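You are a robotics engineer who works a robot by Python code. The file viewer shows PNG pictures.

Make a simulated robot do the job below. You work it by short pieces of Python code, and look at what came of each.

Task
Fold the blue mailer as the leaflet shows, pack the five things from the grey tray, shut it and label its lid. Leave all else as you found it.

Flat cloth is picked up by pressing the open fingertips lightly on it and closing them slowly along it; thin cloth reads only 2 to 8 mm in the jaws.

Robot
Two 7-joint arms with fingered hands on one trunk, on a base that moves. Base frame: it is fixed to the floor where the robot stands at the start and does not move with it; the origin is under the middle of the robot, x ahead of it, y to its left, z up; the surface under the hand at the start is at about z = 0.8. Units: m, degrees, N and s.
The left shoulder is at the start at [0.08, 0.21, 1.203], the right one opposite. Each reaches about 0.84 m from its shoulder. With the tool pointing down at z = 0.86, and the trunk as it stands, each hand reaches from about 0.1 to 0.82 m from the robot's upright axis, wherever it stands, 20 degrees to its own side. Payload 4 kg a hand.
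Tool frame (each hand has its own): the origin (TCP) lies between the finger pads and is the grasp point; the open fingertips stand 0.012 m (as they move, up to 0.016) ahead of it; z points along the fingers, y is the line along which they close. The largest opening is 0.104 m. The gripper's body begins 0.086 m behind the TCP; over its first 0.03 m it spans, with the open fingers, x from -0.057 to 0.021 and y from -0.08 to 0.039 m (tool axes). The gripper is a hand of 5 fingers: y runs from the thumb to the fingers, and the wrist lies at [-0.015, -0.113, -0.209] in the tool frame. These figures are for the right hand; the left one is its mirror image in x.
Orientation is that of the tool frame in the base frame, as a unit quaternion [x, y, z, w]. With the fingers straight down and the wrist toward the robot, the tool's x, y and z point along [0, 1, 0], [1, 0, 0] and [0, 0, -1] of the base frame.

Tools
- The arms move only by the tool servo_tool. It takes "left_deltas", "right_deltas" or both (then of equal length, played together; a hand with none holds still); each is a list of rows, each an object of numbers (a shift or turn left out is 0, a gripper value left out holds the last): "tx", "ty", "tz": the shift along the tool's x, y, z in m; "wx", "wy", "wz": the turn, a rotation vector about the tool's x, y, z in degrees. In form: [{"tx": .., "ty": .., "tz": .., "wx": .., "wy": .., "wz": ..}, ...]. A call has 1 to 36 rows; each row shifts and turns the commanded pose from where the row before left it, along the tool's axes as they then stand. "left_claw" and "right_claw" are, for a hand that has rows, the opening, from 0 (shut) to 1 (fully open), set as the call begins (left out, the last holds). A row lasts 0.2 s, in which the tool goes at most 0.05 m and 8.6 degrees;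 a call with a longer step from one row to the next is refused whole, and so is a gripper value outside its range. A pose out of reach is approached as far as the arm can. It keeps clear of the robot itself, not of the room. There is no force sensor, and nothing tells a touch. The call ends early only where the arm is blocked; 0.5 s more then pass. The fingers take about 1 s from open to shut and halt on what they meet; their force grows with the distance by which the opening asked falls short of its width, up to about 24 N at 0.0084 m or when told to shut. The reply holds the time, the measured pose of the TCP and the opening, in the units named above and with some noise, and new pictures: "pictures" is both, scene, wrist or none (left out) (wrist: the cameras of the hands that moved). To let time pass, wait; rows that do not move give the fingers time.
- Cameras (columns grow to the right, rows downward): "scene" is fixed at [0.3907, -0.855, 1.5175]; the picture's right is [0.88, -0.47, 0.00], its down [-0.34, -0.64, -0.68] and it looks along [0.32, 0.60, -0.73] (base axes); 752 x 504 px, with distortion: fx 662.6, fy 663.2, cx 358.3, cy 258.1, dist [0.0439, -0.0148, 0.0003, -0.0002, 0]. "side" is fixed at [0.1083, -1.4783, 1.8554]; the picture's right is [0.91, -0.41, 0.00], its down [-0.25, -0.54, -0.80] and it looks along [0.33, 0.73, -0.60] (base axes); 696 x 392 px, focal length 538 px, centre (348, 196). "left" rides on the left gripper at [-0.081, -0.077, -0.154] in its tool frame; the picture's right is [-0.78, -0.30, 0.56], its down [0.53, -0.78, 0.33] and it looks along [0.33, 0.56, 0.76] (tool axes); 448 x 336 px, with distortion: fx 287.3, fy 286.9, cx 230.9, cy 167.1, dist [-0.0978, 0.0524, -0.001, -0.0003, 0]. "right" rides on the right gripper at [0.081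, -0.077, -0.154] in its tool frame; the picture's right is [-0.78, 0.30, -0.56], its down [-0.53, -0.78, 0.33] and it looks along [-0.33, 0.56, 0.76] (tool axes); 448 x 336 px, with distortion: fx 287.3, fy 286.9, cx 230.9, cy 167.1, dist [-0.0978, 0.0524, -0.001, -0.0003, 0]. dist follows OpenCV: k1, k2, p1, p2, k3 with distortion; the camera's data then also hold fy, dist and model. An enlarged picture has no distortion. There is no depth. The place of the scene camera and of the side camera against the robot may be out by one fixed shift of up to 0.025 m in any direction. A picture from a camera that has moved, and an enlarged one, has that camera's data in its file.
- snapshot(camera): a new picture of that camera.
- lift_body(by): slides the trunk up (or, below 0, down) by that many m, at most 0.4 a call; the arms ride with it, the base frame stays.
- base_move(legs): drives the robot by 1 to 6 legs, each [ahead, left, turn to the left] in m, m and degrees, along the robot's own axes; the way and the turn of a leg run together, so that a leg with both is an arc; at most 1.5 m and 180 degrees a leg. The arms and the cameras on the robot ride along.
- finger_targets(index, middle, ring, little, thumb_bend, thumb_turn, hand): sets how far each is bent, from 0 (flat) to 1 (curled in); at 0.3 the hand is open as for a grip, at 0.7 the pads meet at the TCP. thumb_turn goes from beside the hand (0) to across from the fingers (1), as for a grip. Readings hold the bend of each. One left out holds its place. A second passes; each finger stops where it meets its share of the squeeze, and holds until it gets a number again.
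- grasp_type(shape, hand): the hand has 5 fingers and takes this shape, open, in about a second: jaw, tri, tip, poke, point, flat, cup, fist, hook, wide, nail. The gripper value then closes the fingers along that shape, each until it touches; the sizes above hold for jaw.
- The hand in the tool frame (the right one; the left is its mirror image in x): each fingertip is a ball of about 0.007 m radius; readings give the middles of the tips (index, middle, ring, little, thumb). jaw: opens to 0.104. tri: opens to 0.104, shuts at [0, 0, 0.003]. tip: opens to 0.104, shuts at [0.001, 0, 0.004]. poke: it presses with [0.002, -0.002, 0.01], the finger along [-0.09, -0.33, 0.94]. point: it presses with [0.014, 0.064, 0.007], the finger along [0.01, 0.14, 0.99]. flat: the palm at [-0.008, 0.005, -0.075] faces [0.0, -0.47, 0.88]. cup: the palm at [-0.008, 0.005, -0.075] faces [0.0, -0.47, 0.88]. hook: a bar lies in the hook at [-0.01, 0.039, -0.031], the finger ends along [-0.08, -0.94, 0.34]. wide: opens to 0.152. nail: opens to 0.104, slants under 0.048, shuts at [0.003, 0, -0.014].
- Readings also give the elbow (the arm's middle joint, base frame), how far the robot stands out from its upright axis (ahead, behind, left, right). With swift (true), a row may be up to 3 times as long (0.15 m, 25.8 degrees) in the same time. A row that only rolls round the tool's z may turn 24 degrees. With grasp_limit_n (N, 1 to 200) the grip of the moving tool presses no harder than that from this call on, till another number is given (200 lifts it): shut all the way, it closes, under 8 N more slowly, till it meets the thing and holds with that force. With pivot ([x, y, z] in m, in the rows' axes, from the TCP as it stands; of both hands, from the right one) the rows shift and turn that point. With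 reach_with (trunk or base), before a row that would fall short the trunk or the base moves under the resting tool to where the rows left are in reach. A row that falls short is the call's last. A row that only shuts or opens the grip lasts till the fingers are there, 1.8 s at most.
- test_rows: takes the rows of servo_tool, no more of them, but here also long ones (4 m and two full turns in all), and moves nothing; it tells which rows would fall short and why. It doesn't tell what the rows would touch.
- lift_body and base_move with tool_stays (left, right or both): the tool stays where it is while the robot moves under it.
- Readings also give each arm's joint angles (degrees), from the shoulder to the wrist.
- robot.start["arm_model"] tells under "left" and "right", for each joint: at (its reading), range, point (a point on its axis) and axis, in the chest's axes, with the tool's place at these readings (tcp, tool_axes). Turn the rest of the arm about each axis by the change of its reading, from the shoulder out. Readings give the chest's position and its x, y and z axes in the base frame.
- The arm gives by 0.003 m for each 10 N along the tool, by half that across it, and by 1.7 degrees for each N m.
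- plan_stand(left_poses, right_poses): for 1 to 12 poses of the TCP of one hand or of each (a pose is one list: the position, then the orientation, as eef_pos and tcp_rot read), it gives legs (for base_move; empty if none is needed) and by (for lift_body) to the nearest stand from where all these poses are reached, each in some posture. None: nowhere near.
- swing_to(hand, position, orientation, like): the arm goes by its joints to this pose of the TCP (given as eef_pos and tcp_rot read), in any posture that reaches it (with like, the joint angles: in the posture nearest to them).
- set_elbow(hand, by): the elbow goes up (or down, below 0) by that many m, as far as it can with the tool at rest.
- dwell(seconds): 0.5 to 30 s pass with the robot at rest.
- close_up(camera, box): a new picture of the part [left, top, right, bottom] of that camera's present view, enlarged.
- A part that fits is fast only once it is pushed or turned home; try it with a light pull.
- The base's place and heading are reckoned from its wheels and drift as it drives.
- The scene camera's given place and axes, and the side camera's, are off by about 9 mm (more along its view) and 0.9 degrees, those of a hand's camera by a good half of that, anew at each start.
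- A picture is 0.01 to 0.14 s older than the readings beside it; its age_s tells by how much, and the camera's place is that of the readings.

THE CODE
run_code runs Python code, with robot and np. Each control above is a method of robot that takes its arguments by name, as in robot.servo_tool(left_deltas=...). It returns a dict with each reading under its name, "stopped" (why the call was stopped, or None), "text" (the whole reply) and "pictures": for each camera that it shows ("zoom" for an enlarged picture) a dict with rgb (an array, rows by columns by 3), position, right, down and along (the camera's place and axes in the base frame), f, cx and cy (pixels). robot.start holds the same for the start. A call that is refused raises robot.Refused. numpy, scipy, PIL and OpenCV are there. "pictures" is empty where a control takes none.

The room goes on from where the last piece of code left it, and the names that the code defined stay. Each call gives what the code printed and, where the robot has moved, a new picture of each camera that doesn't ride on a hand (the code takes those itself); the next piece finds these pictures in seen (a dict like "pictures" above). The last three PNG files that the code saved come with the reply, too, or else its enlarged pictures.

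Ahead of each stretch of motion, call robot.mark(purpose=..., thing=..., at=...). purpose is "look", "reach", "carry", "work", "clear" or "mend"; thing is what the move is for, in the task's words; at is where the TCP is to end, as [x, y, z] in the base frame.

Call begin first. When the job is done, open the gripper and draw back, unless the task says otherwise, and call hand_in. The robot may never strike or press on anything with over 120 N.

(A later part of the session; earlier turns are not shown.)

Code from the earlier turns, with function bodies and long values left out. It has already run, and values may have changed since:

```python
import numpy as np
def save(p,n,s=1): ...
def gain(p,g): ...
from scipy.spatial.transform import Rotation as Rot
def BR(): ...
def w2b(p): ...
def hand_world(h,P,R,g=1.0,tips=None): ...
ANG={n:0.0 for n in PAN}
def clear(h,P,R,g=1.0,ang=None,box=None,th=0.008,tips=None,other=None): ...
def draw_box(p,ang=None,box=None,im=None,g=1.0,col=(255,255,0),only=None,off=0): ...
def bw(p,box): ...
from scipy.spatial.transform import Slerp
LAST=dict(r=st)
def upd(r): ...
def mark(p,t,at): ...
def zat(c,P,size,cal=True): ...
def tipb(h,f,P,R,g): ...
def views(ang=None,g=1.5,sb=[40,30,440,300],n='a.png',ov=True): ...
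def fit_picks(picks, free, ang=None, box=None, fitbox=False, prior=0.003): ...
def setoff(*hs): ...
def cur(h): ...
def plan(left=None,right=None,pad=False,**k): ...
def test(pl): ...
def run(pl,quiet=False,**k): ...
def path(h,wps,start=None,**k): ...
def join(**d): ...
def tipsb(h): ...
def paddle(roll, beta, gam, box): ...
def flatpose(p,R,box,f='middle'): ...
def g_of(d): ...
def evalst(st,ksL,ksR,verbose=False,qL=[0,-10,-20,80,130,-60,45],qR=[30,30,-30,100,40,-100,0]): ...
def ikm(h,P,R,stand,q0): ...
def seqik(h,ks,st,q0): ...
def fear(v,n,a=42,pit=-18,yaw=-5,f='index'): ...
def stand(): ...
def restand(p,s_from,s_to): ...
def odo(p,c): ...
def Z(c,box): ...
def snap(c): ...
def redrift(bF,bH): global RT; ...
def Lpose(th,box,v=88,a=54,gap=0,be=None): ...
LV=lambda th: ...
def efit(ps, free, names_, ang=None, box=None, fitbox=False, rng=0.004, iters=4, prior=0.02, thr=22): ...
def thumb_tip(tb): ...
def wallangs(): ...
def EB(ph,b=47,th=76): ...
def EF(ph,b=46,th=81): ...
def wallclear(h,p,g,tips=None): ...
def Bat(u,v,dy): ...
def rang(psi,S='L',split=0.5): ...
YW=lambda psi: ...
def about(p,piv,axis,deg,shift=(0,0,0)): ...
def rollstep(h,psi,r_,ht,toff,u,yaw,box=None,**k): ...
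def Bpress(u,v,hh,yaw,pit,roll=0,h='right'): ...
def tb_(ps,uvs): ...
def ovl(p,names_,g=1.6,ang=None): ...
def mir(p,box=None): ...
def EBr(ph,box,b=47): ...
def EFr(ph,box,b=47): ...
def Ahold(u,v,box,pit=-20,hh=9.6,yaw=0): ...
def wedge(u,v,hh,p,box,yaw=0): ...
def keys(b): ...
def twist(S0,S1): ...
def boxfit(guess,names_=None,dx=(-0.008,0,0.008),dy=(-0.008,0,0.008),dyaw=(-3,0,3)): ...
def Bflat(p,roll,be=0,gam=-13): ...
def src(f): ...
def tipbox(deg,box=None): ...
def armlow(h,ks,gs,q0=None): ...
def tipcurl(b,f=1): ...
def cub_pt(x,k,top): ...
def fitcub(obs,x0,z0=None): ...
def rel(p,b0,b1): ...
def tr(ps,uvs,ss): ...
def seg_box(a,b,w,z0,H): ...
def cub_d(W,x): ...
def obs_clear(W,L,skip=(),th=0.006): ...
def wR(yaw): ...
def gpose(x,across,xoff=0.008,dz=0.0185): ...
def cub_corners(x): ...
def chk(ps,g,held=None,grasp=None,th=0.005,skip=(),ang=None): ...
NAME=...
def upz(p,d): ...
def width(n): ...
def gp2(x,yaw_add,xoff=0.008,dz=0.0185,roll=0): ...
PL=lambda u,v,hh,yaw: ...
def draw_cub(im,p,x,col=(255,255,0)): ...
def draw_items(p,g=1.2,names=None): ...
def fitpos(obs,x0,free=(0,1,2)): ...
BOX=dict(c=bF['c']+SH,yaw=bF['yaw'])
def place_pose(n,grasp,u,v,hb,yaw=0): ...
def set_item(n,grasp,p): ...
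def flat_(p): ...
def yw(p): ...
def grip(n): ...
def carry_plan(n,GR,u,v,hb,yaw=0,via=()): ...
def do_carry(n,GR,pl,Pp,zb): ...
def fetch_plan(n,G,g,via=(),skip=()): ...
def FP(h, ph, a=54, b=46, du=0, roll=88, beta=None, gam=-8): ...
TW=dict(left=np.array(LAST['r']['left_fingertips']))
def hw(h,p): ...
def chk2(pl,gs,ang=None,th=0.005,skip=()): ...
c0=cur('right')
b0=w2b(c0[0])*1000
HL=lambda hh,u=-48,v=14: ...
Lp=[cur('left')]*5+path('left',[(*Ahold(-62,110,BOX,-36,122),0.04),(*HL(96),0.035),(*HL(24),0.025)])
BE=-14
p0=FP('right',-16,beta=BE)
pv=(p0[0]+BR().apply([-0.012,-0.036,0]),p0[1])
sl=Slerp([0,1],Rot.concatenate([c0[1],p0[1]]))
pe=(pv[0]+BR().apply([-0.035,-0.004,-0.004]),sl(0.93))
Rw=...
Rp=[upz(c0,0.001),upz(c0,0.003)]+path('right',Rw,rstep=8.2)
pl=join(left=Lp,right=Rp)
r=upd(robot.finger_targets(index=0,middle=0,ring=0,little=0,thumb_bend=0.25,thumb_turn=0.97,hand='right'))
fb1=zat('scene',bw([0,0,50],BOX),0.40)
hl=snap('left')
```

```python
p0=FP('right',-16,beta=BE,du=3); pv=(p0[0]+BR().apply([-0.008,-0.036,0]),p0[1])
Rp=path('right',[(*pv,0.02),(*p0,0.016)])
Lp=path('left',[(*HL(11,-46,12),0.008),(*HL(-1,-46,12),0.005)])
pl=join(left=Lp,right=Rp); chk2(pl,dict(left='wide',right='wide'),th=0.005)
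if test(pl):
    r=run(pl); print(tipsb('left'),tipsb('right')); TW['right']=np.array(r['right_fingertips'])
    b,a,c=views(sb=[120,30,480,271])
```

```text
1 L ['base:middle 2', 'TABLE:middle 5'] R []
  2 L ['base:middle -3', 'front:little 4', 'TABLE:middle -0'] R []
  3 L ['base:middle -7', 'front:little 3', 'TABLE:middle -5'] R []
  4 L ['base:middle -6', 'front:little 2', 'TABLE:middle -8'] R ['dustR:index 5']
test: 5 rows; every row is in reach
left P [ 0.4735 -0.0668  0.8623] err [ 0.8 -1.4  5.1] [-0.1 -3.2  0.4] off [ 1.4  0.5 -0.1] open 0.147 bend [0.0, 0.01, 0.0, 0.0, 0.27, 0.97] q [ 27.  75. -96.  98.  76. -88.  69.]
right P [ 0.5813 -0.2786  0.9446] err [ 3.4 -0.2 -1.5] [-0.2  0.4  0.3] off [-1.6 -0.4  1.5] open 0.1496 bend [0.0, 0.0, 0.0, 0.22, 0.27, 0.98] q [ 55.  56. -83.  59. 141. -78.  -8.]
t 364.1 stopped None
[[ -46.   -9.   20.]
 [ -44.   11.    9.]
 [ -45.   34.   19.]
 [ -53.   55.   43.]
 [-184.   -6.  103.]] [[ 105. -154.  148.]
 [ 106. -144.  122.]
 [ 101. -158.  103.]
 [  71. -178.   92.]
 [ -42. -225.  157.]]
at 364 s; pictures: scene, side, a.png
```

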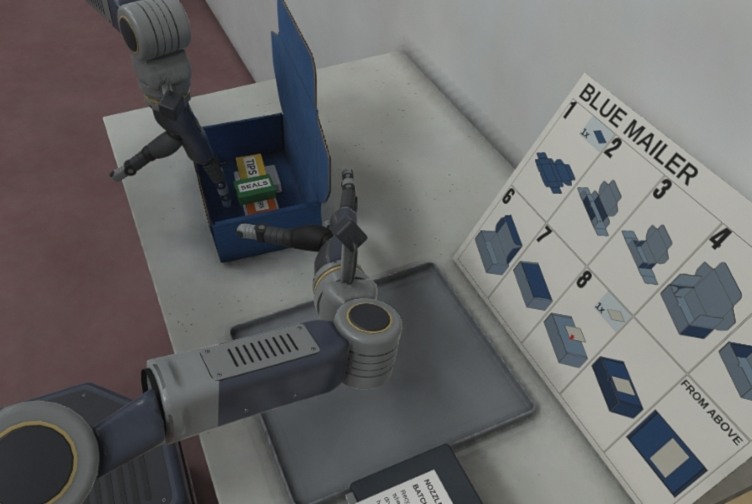

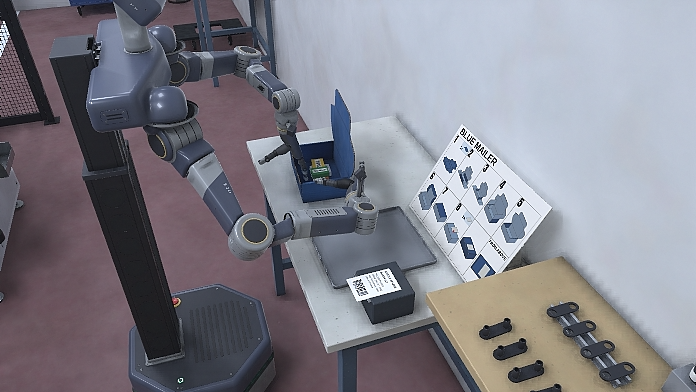

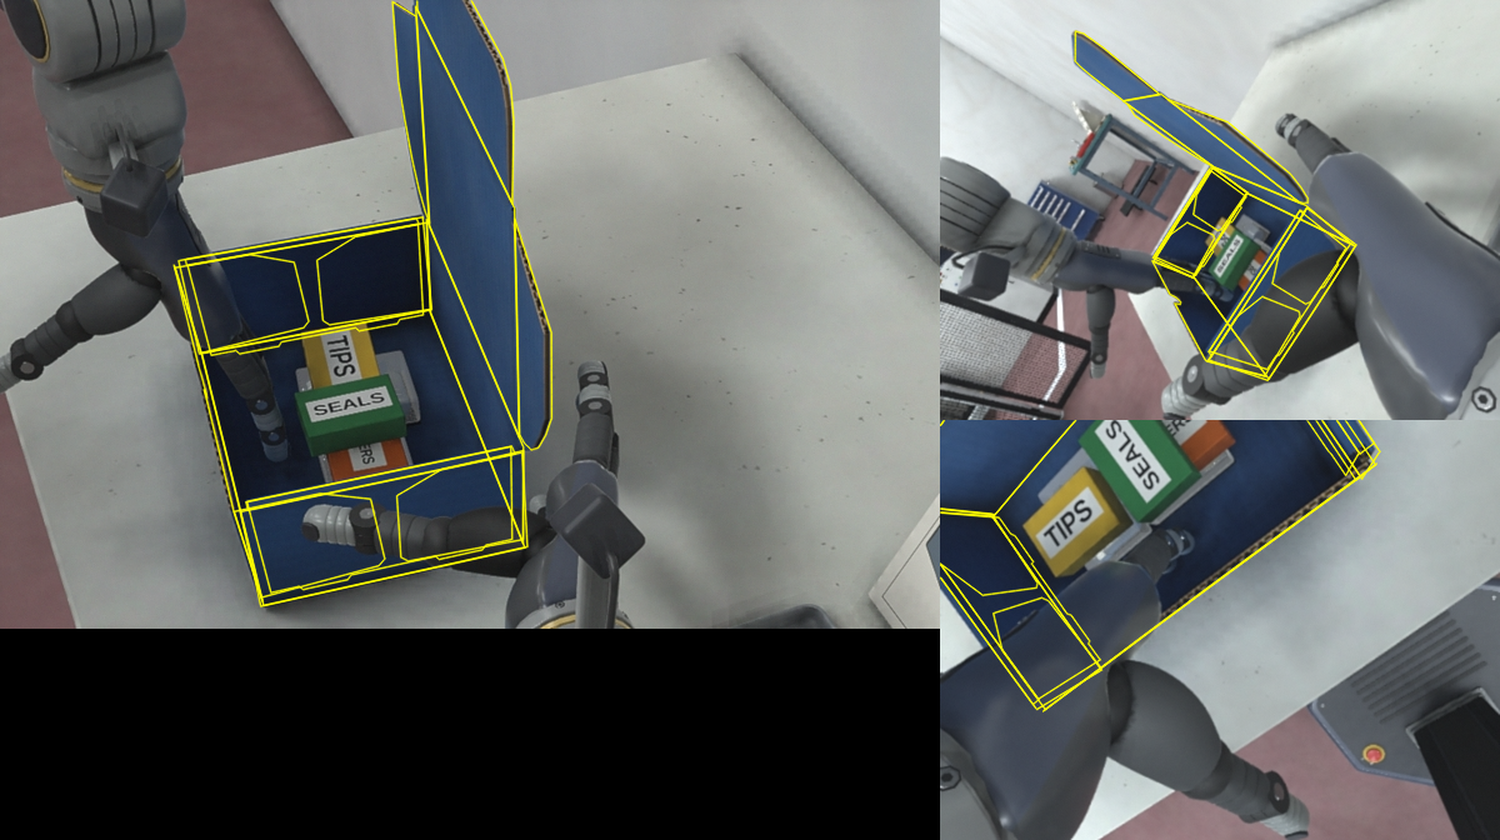

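```python
wps=[(*FP('right',ph,beta=BE,du=du,b=47),0.011) for ph,du in ((5,-2),(25,-8),(45,-9),(62,-7))]
pl=plan(right=wps); mark('work','right dust flap of the blue mailer',wps[-1][0])
r=run(pl); print(tipsb('left'),tipsb('right'))
b,a,c=views({'dustR':58,'lid':6},sb=[120,0,480,241])
```

```text
left P [ 0.4752 -0.0671  0.8617] err [ 2.5 -1.7  4.5] [-0.3 -2.9  0.4] off [ 1.4  0.5 -0.1] open 0.147 bend [0.0, 0.0, 0.0, 0.0, 0.27, 0.97] q [ 27.  74. -96.  98.  76. -88.  68.]
right P [ 0.5159 -0.2552  0.9451] err [ 3.1 -1.1 -1. ] [-0.1  0.4 -0.3] off [-1.6 -0.4  1.5] open 0.1475 bend [0.0, 0.0, 0.0, 0.07, 0.27, 0.98] q [ 71.  50. -91.  78. 134. -72.  -4.]
t 366.0 stopped None
[[ -44.   -9.   19.]
 [ -38.   12.   10.]
 [ -44.   34.   17.]
 [ -52.   55.   41.]
 [-182.   -5.  102.]] [[  33. -142.  150.]
 [  42. -136.  124.]
 [  33. -147.  103.]
 [  14. -170.   88.]
 [-111. -213.  157.]]
at 366 s; pictures: scene, side, a.png
```

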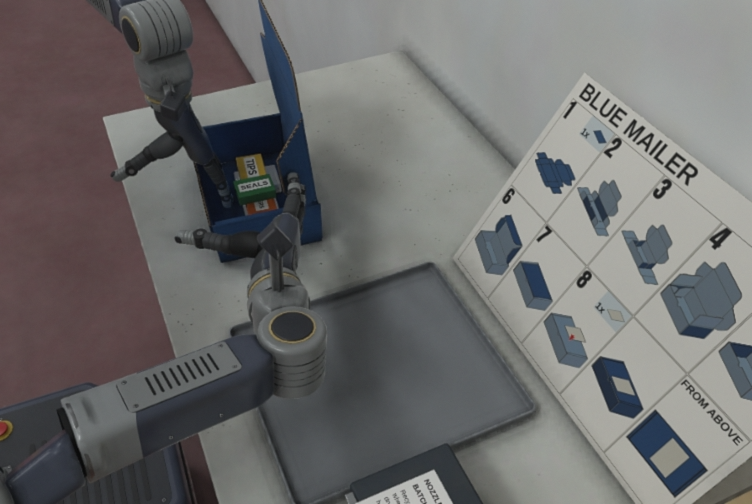

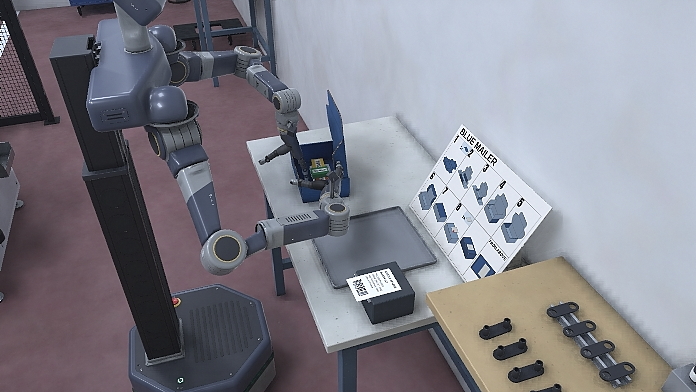

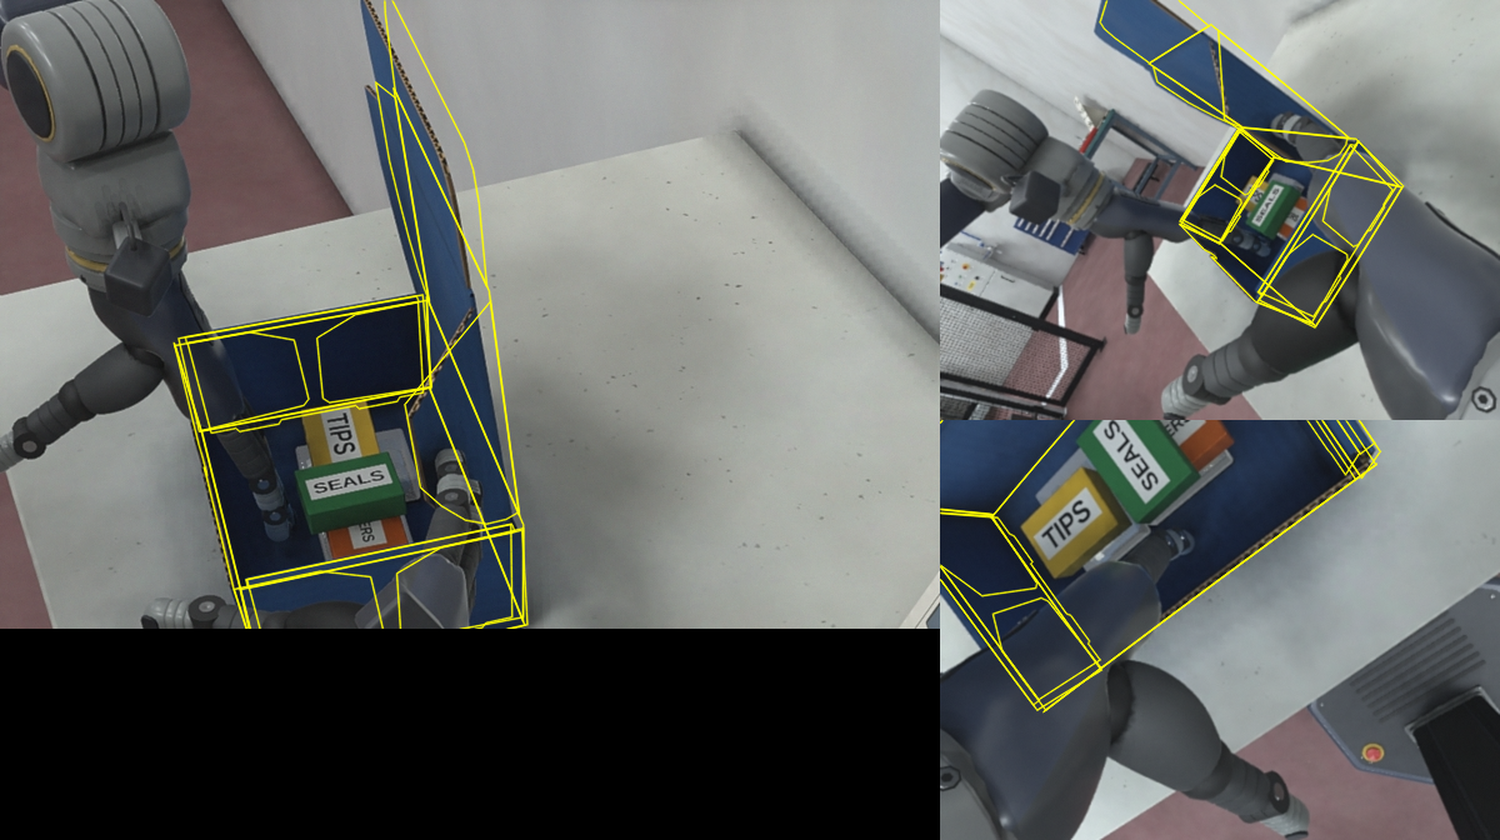

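```python
wps=[(*FP('right',ph,beta=BE,du=du,b=47),0.011) for ph,du in ((80,-4),(100,0),(120,3),(140,5),(156,7))]
pl=plan(right=wps); chk2({'right':pl['right'][-1:]},dict(left='wide',right='wide'),ang={'dustR':150,'lid':-6},th=0.004)
mark('work','right dust flap of the blue mailer',wps[-1][0])
r=run(pl); print(tipsb('left'),tipsb('right'))
b,a,c=views({'dustR':150,'lid':-6},sb=[120,0,480,241])
```

```text
0 L ['base:middle -6', 'front:little 2', 'TABLE:middle -8'] R ['dustR:middle -6']
left P [ 0.4705 -0.0671  0.8604] err [-2.2 -1.7  3.2] [-0.1 -2.4  0.1] off [ 1.4  0.5 -0.1] open 0.147 bend [0.0, 0.0, 0.0, 0.0, 0.27, 0.97] q [ 27.  74. -96.  98.  77. -88.  68.]
right P [ 0.5507 -0.1901  0.9455] err [ 1.4  0.4 -0.6] [-0.   0.3  0.3] off [-1.6 -0.4  1.5] open 0.1503 bend [0.0, 0.04, 0.0, 0.0, 0.27, 0.98] q [ 58.  49. -88.  76. 134. -63.  -2.]
t 368.2 stopped None
[[ -49.  -10.   17.]
 [ -40.   11.    7.]
 [ -49.   33.   16.]
 [ -56.   54.   39.]
 [-187.   -6.  101.]] [[  59.  -70.  148.]
 [  53.  -63.  120.]
 [  55.  -76.  104.]
 [  45. -101.   88.]
 [ -88. -143.  157.]]
at 370 s; pictures: scene, side, a.png
```

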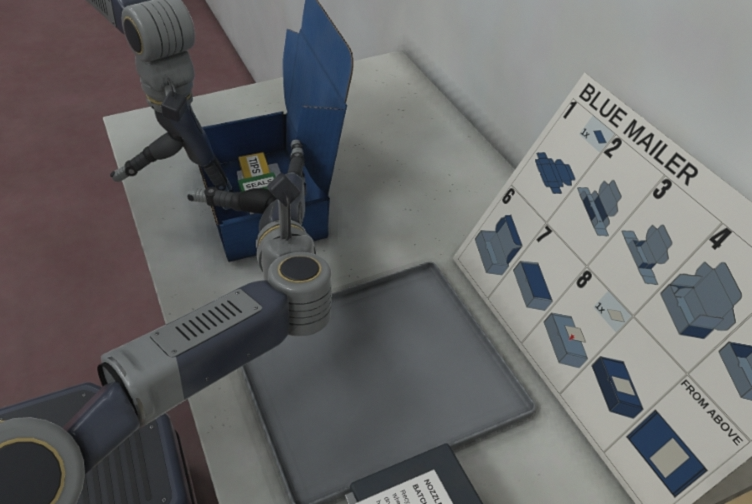

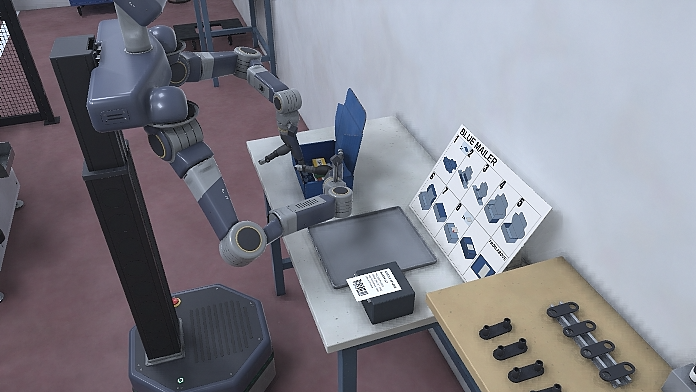

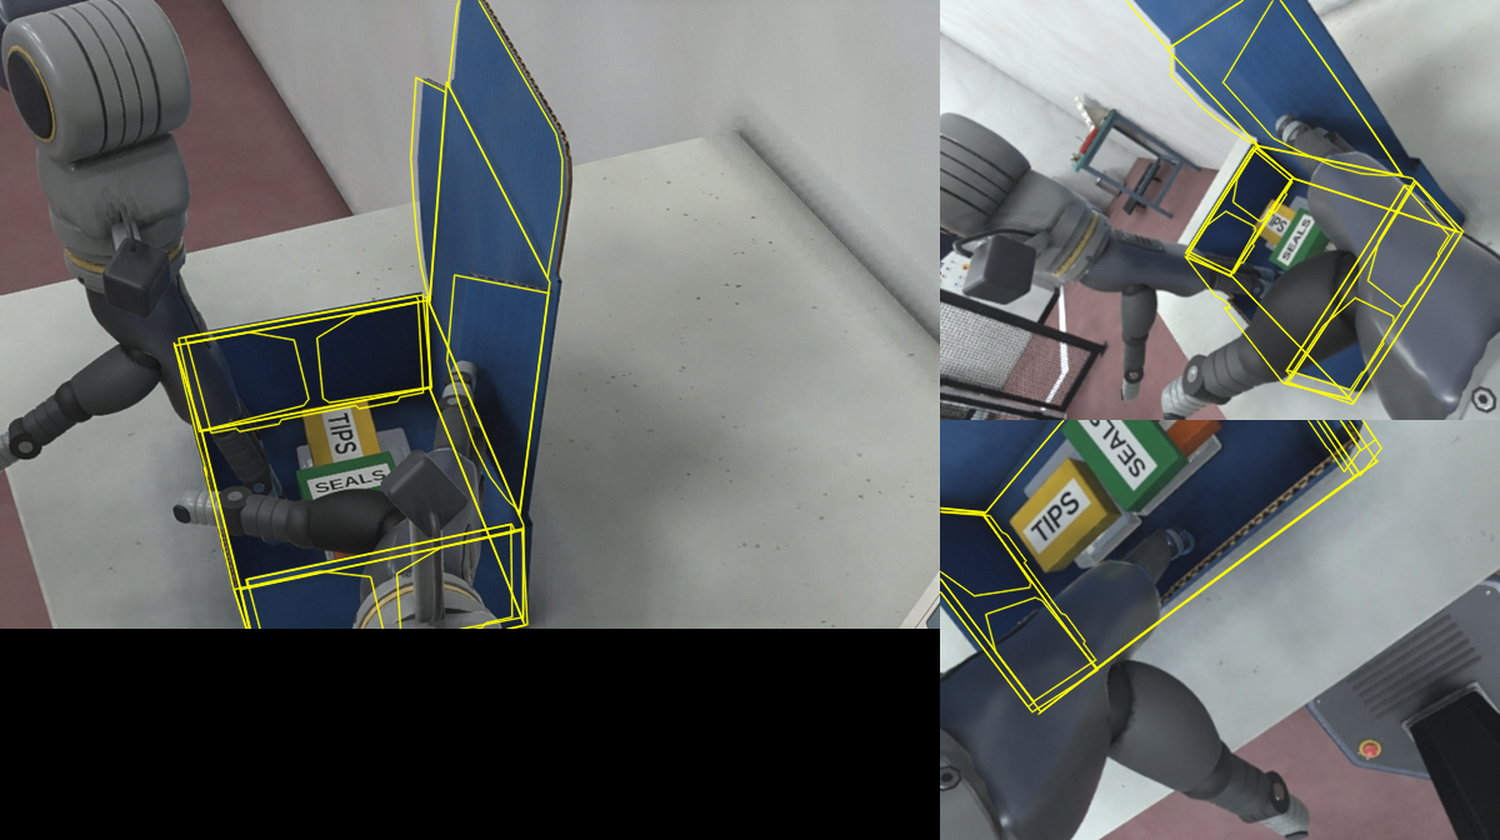

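```python
f1=zat('scene',bw([30,0,120],BOX),0.50); f2=zat('side',bw([30,0,130],BOX),0.62)
save(gain(f1,2),'a.png',1.6); save(gain(f2,1.5),'b.png',1.7)
```

```text
at 370 s; pictures: a.png, b.png
```

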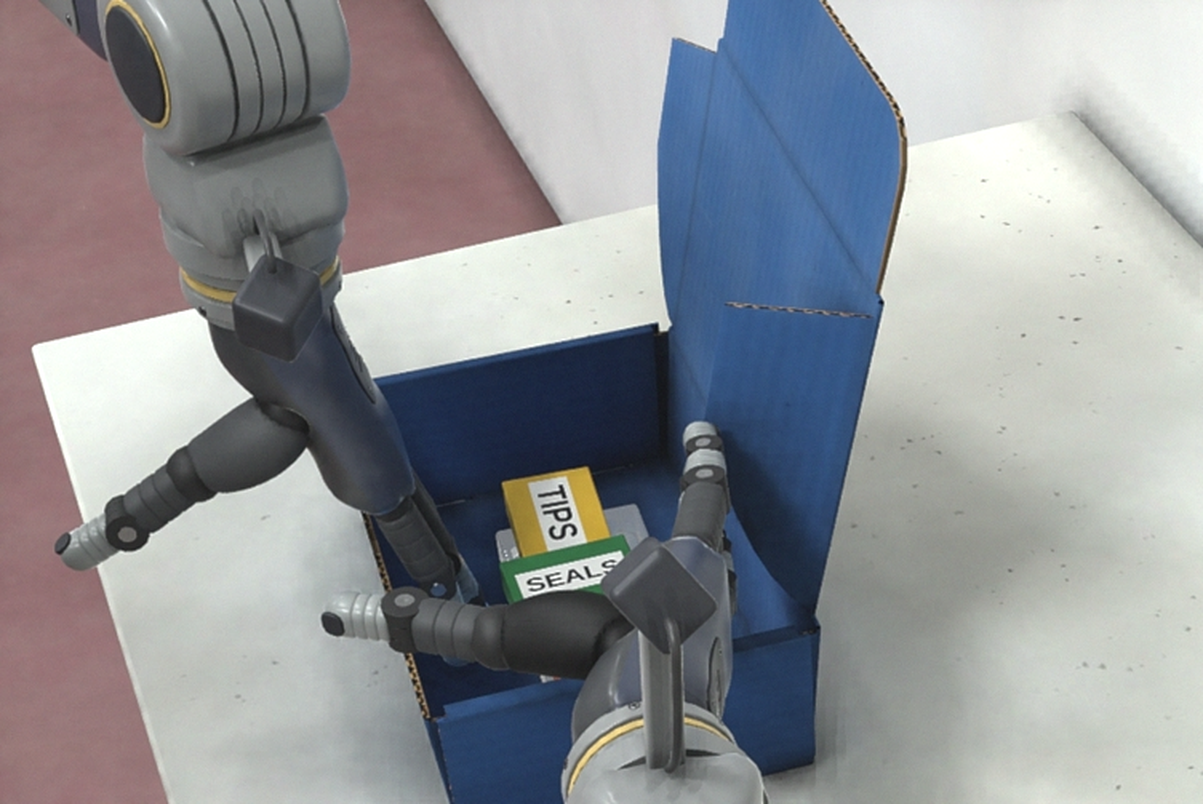

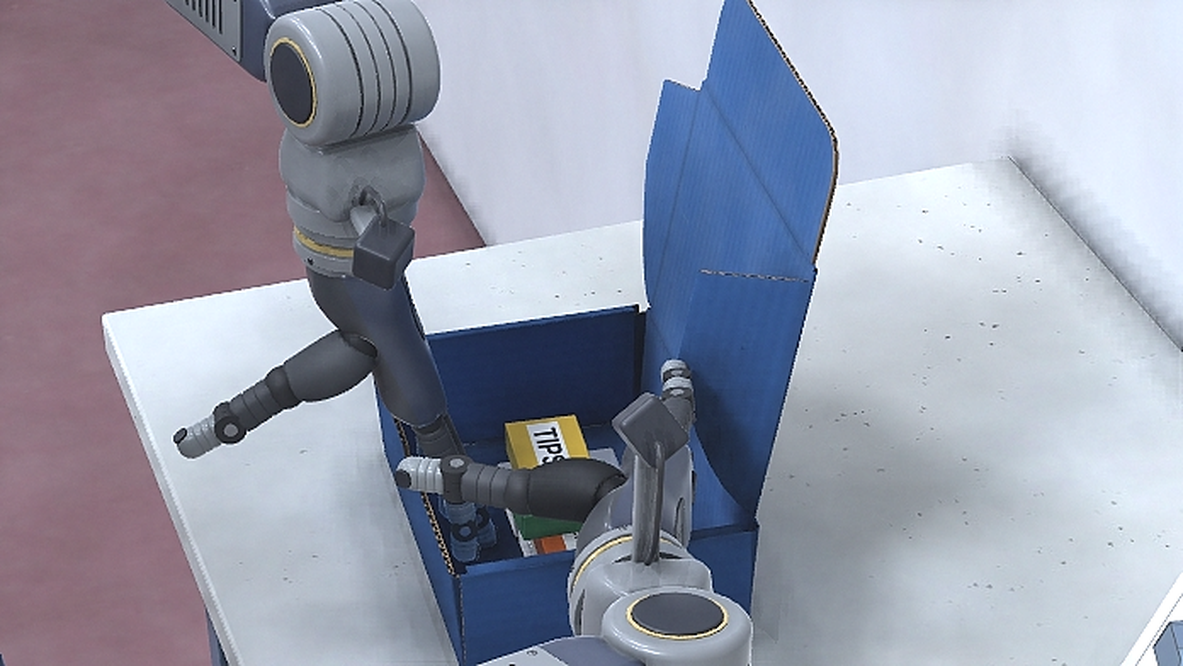

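```python
A1,A2=1.6,1.7
pk=[(f1,np.array([815,763])/A1,'sideR',(75.5,-115.5,-1),None),(f1,np.array([820,627])/A1,'sideR',(75.5,-186.5,-0.5),None),(f1,np.array([437,723])/A1,'sideR',(-75.5,-186.5,-0.5),None),(f1,np.array([658,322])/A1,'sideL',(75.5,187,-1),None),
(f2,np.array([638,305])/A2,'sideL',(75.5,187,-1),None),(f2,np.array([755,530])/A2,'sideR',(75.5,-186.5,-0.5),None),(f2,np.array([461,574])/A2,'sideR',(-75.5,-186.5,-0.5),None),
(f1,np.array([426,716])/A1,'front',(-145,-112,0),None),(f2,np.array([452,571])/A2,'front',(-145,-112,0),None),
(f1,np.array([727,305])/A1,'dustR',(262,-167,0),None),(f2,np.array([701,271])/A2,'dustR',(262,-167,0),None),
(f1,np.array([882,299])/A1,'lid',(290,-104,0),None),(f2,np.array([816,269])/A2,'lid',(290,-104,0),None),(f1,np.array([720,38])/A1,'lid',(290,104,0),None),(f2,np.array([702,79])/A2,'lid',(290,104,0),None),
(f1,np.array([673,38])/A1,'dustL',(262,167,0),None),(f2,np.array([665,80])/A2,'dustL',(262,167,0),None),(f1,np.array([816,610])/A1,'lid',(145.5,-104,0),None),(f1,np.array([668,328])/A1,'lid',(145.5,104,0),None)]
a_,b_=fit_picks(pk,['front','back','lid','dustR','dustL'],{'dustR':145,'lid':-6},fitbox=True); print(np.round(w2b(b_['c'])*1000,1))
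save(draw_box(f1,a_,b_,g=2),'a.png',1.6)
```

```text
{'front': 84.8, 'back': 85.5, 'lid': -8.1, 'dustR': 137.3, 'dustL': -1.4} res [ 1.8  0.1  0.8 -3.4 -0.1 -1.7  1.9 -0.2  0.2 -0.4  0.  -0.2 -0.2  0.5  0.6 -1.   0.7  0.4  0.9 -1.  -0.9  0.1 -0.6 -0.7 -0.2 -0.8 -1.1 -0.5  1.6
  1.9 -0.9  1.5  1.7  0.3 -0.1  0.1  0.6  0.1  0.7 -0.2 -0.1 -0.3  0.4 -0.5 -0.6  0.5  0.5  1.3  0.4  0.8  1.8 -1.3  0.1 -0.5  1.1 -2.6 -3. ] {'c': array([ 0.6136, -0.0911,  0.8   ]), 'yaw': np.float64(-8.146145611176756)}
[7.3 1.6 0. ]
at 370 s; pictures: a.png
```

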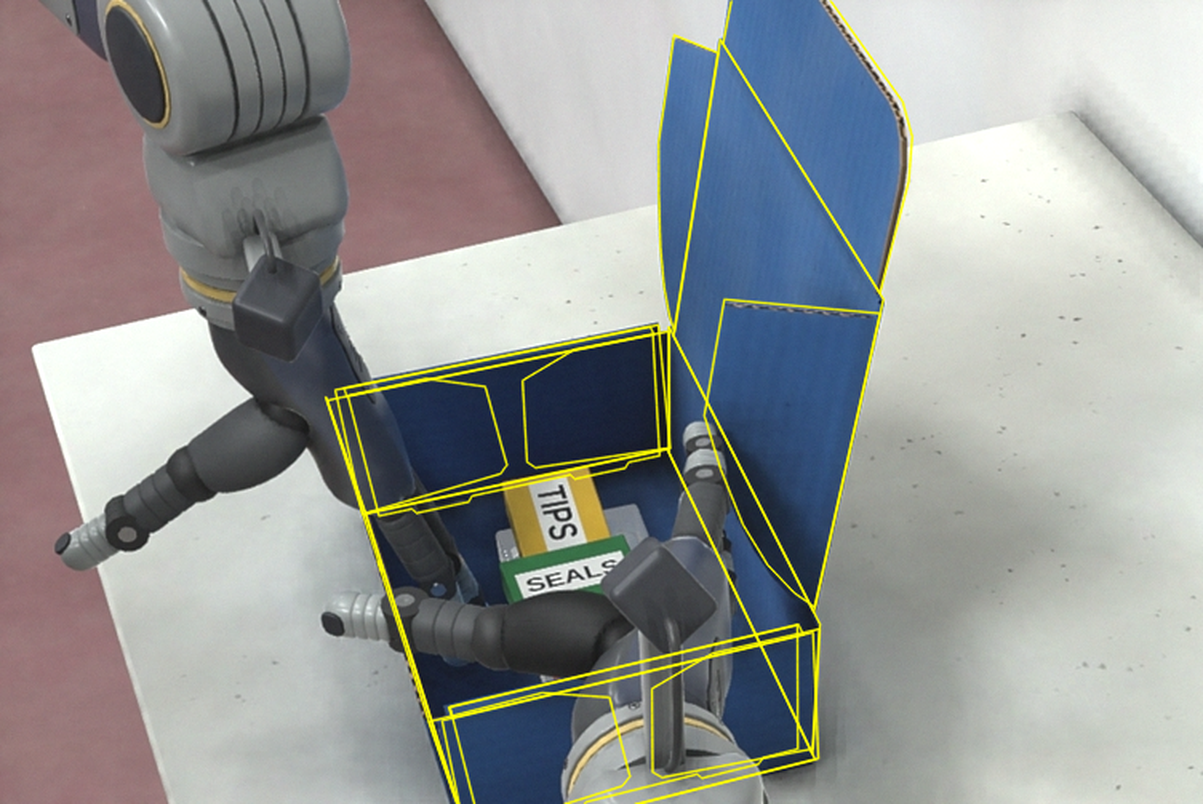

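```python
c0=cur('right'); cL=cur('left')
pr=(c0[0]+BR().apply([0.013,-0.001,0.003]),c0[1]); pL=(cL[0]+BR().apply([-0.003,0,-0.005]),cL[1])
pl=join(left=path('left',[(*pL,0.004)]),right=[c0]+path('right',[(*pr,0.005)]))
mark('work','right dust flap of the blue mailer',pr[0])
r=run(pl); print(tipsb('left'),tipsb('right'))
f1=zat('scene',bw([30,0,120],BOX),0.50); f2=zat('side',bw([30,0,130],BOX),0.62)
save(gain(f1,2),'a.png',1.6); save(gain(f2,1.5),'b.png',1.7)
```

```text
left P [ 0.4734 -0.068   0.8579] err [ 3.7 -3.2  5.7] [-0.5 -3.9  0.4] off [ 1.4  0.5 -0.1] open 0.147 bend [0.0, 0.0, 0.0, 0.0, 0.27, 0.97] q [ 28.  74. -96.  99.  75. -87.  69.]
right P [ 0.5636 -0.1949  0.9477] err [ 1.6 -1.  -1.4] [-0.2  0.6  0.2] off [-1.6 -0.4  1.5] open 0.148 bend [0.0, 0.0, 0.0, 0.0, 0.27, 0.98] q [ 56.  50. -86.  74. 135. -64.  -2.]
t 371.1 stopped None
[[ -45.  -10.   16.]
 [ -32.   11.    8.]
 [ -45.   32.   15.]
 [ -53.   54.   39.]
 [-185.   -7.   98.]] [[  69.  -74.  150.]
 [  75.  -67.  130.]
 [  68.  -79.  106.]
 [  60. -104.   89.]
 [ -75. -146.  160.]]
at 371 s; pictures: scene, side, a.png, b.png
```

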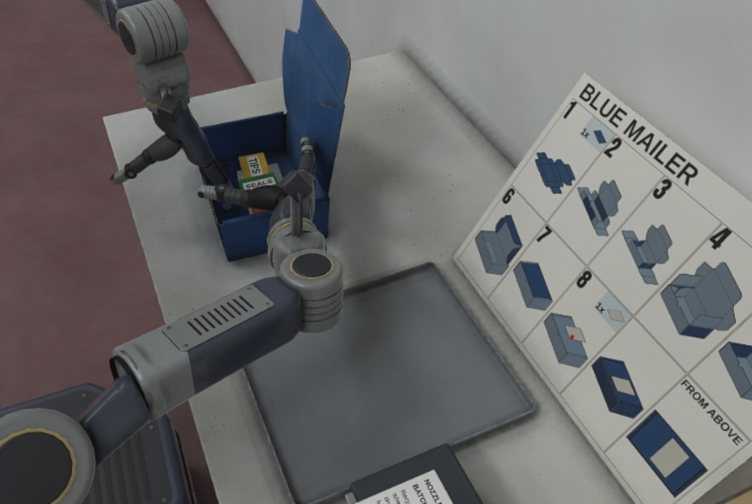

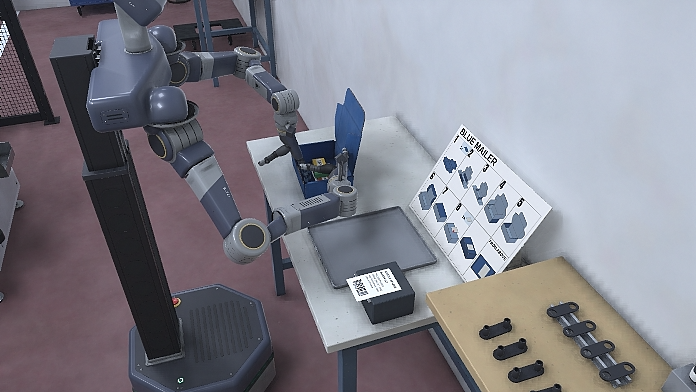

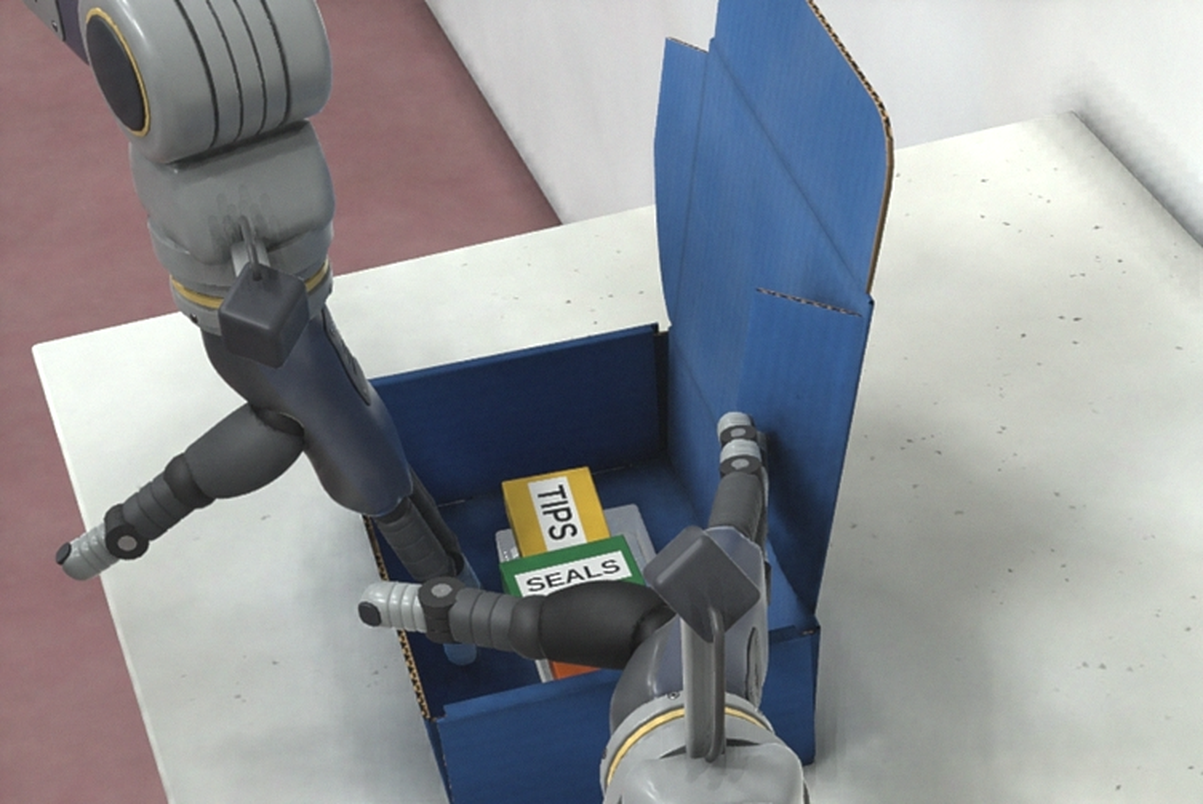

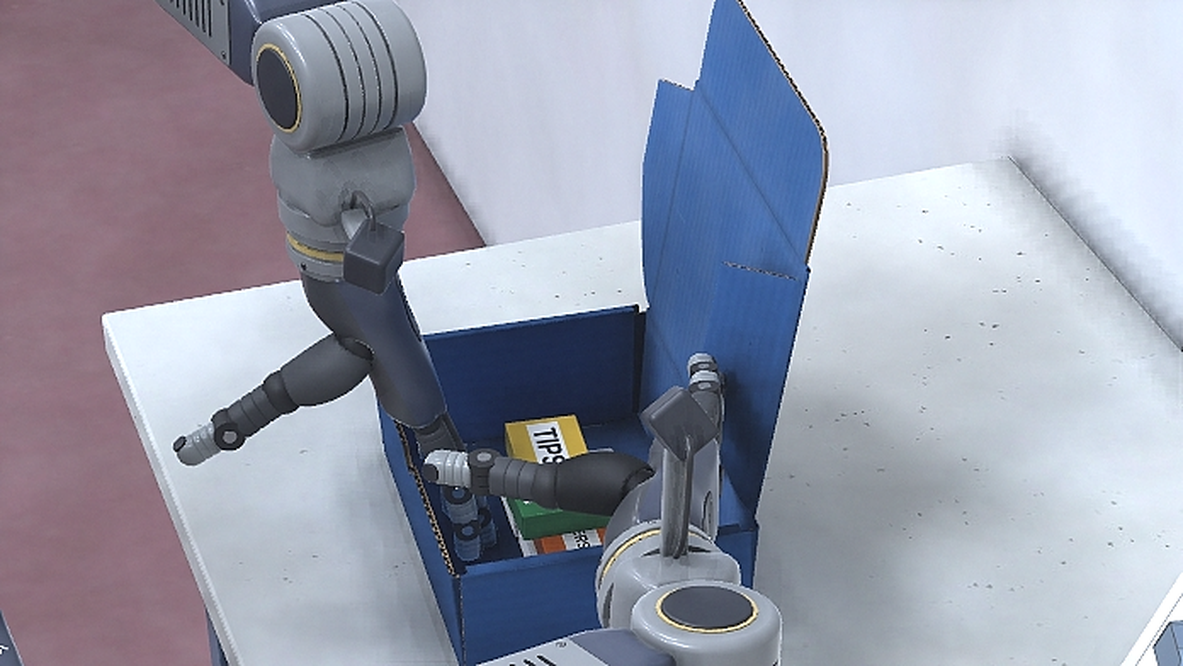

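```python
pk=[(f1,np.array([758,290])/A1,'dustR',(262,-167,0),None),(f2,np.array([724,264])/A2,'dustR',(262,-167,0),None),
(f1,np.array([873,297])/A1,'lid',(290,-104,0),None),(f2,np.array([809,267])/A2,'lid',(290,-104,0),None),(f1,np.array([712,38])/A1,'lid',(290,104,0),None),(f2,np.array([696,79])/A2,'lid',(290,104,0),None)]
a2,_=fit_picks(pk,['lid','dustR'],a_,b_)
BOX=dict(c=b_['c']+[-0.001,0,0],yaw=-8.8); ANG.update(front=85,back=86,lid=0)
wps=[(*FP('right',ph,beta=BE,du=du,b=45),0.008) for ph,du in ((140,4),(120,2),(100,1),(82,0))]
pe=(wps[-1][0]+BR().apply([-0.012,-0.030,0.004]),wps[-1][1])
pl=plan(right=wps+[(*pe,0.018)]); mark('work','right dust flap of the blue mailer',pe[0])
r=run(pl); print(len(pl['right']),tipsb('left'),tipsb('right'))
f1=zat('scene',bw([30,0,120],BOX),0.50); f2=zat('side',bw([30,0,130],BOX),0.62); h1=snap('right')
A={'dustR':88}
save(draw_box(f1,A,g=2,only=['dustR','lid','sideR']),'a.png',1.6); save(gain(f2,1.5),'b.png',1.7); save(gain(h1,1.3),'c.png',2.4)
```

```text
{'lid': -6.6, 'dustR': 159.0} res [ 0.1  1.5  2.1  0.1  1.6  2.6 -0.1 -0.3 -0.5  0.3 -0.2 -0.  -0.4  0.1 -0.2  0.1 -0.3 -0.4] 
left P [ 0.4735 -0.0681  0.858 ] err [ 3.8 -3.3  5.8] [-0.5 -3.8  0.3] off [ 1.4  0.5 -0.1] open 0.147 bend [0.0, 0.0, 0.0, 0.0, 0.27, 0.97] q [ 28.  74. -96.  99.  75. -87.  69.]
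right P [ 0.5129 -0.2711  0.9499] err [ 2.2 -1.5 -0.2] [0.  0.3 0.3] off [-1.6 -0.4  1.5] open 0.148 bend [0.0, 0.0, 0.0, 0.0, 0.27, 0.98] q [ 70.  52. -90.  76. 136. -77.  -5.]
t 373.9 stopped None
10 [[ -51.  -10.   16.]
 [ -38.   10.    8.]
 [ -50.   32.   15.]
 [ -58.   54.   39.]
 [-191.   -3.   98.]] [[  21. -157.  153.]
 [  26. -150.  129.]
 [  21. -162.  108.]
 [  13. -187.   91.]
 [-122. -230.  162.]]
at 374 s; pictures: scene, side, a.png, b.png, c.png
```

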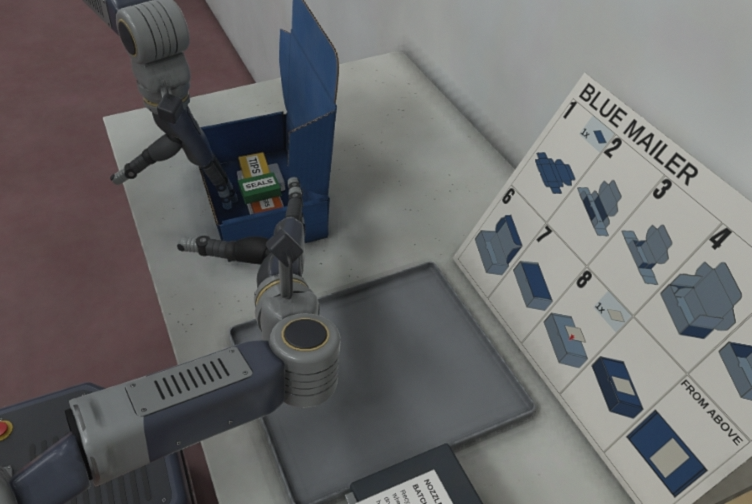

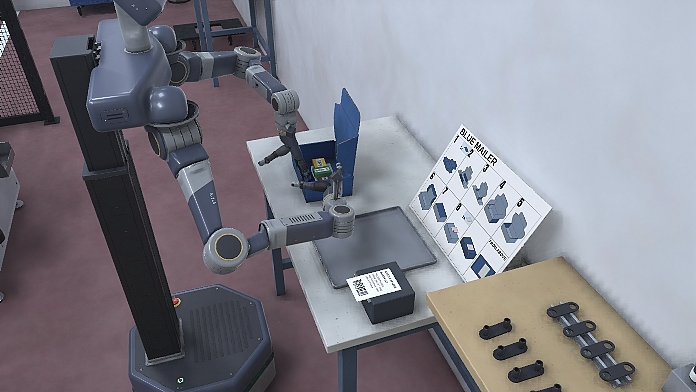

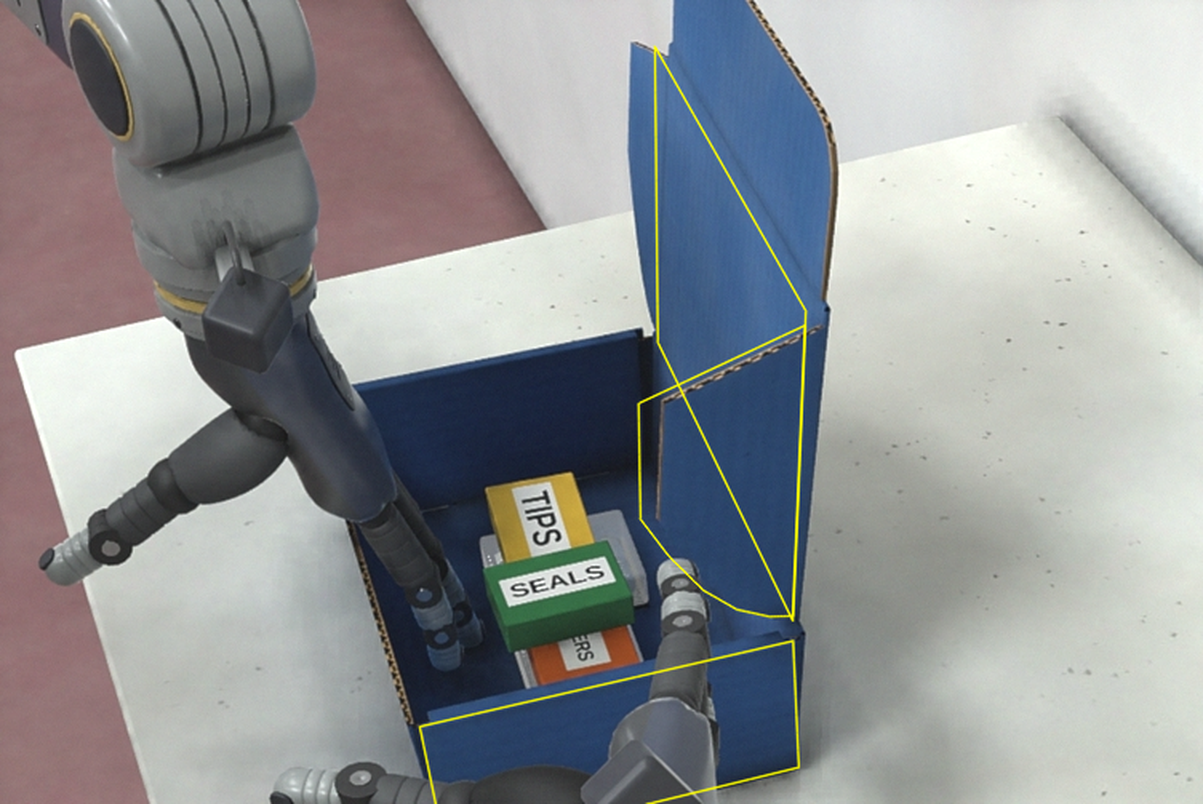

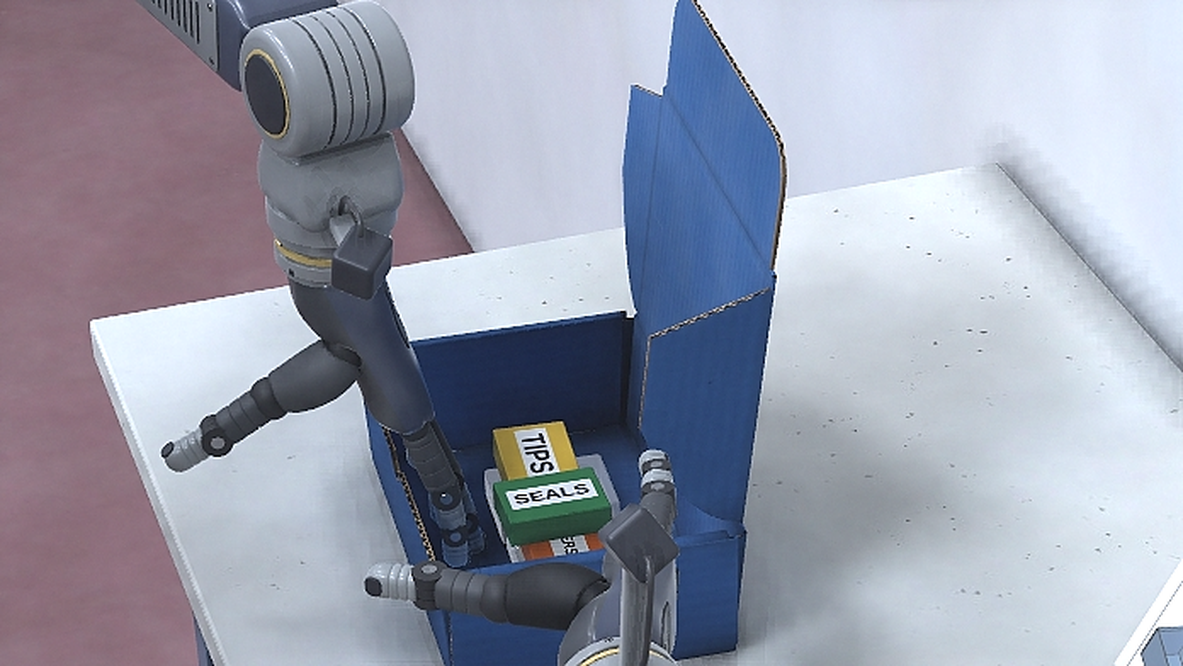

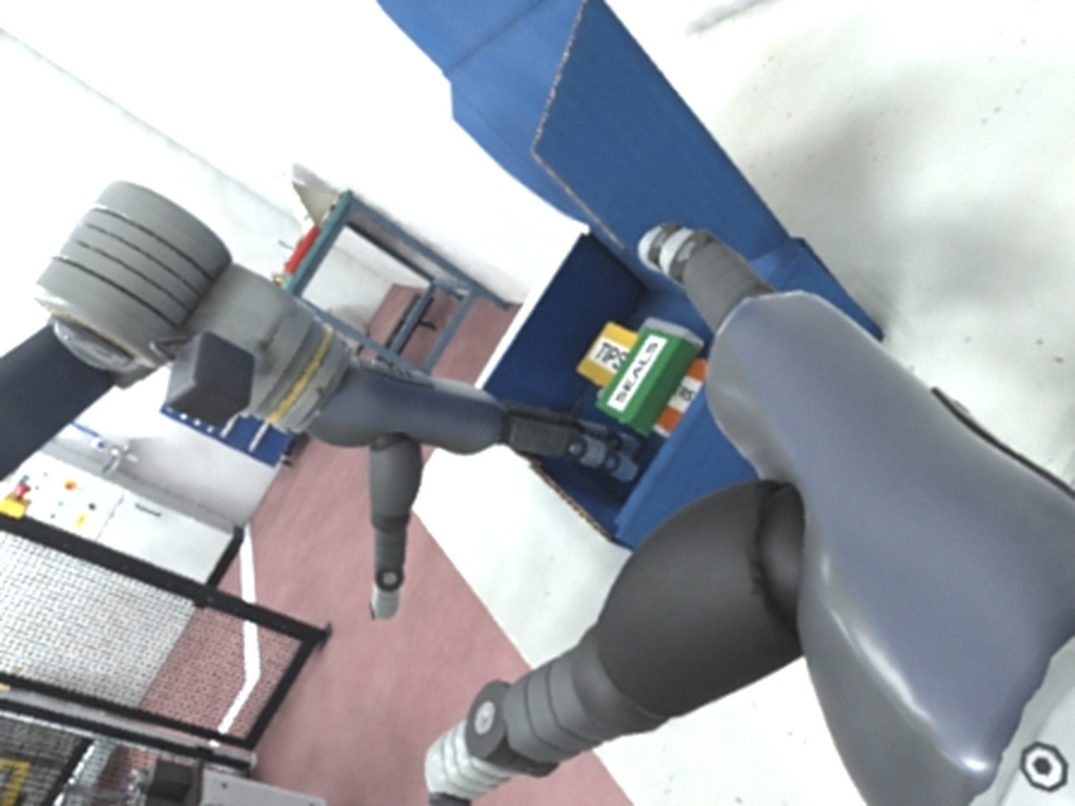

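```python
A3=2.4
pk=[(f1,np.array([799,769])/A1,'sideR',(75.5,-115.5,-1),None),(f1,np.array([798,635])/A1,'sideR',(75.5,-186.5,-0.5),None),(f1,np.array([421,729])/A1,'sideR',(-75.5,-186.5,-0.5),None),(f1,np.array([642,328])/A1,'sideL',(75.5,187,-1),None),
(f2,np.array([625,311])/A2,'sideL',(75.5,187,-1),None),(f2,np.array([738,537])/A2,'sideR',(75.5,-186.5,-0.5),None),(f2,np.array([737,648])/A2,'sideR',(75.5,-115.5,-1),None),
(f1,np.array([411,722])/A1,'front',(-145,-112,0),None),
(f1,np.array([662,402])/A1,'dustR',(262,-167,0),None),(f2,np.array([649,337])/A2,'dustR',(262,-167,0),None),(h1,np.array([532,152])/A3,'dustR',(262,-167,0),None),(h1,np.array([626,252])/A3,'dustR',(210,-167,0),None),(f1,np.array([659,517])/A1,'dustR',(210,-167,0),None),
(f1,np.array([829,306])/A1,'lid',(290,-104,0),None),(f2,np.array([776,274])/A2,'lid',(290,-104,0),None),(f1,np.array([670,44])/A1,'lid',(290,104,0),None),(f2,np.array([665,86])/A2,'lid',(290,104,0),None),
(f1,np.array([631,43])/A1,'dustL',(262,167,0),None),(f2,np.array([632,85])/A2,'dustL',(262,167,0),None),(f1,np.array([801,621])/A1,'lid',(145.5,-104,0),None),(f1,np.array([654,334])/A1,'lid',(145.5,104,0),None)]
a_,b_=fit_picks(pk,['front','back','lid','dustR','dustL'],{'dustR':88,'lid':-2},fitbox=True); print(np.round(w2b(b_['c'])*1000,1))
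save(draw_box(f1,a_,b_,g=2),'a.png',1.6); save(draw_box(h1,a_,b_,g=1.3),'b.png',2.4)
```

```text
{'front': 86.0, 'back': 85.1, 'lid': -1.7, 'dustR': 83.7, 'dustL': -0.9} res [ 1.   0.   0.4 -1.7 -0.7 -1.5  0.6  0.1  0.2 -0.5  0.2 -0.1 -0.2  0.3  0.3  0.3  0.2  0.4  0.5 -0.3 -0.1 -0.  -0.5 -0.5  0.4  0.2  0.4  0.4  0.1
  0.4  0.1 -0.4 -1.1  1.1 -0.1  0.8 -0.6  0.1 -0.2 -0.4  0.1 -0.2 -0.5  0.2 -0.   0.1 -0.1 -0.  -0.3  0.1 -0.1  0.5  0.6  1.4  0.1  0.7  1.4 -1.2
  1.3  0.8  0.6 -2.3 -2.8] {'c': array([ 0.6127, -0.0912,  0.8   ]), 'yaw': np.float64(-8.32526298231538)}
[ 0.1 -0.1  0. ]
at 374 s; pictures: a.png, b.png
```

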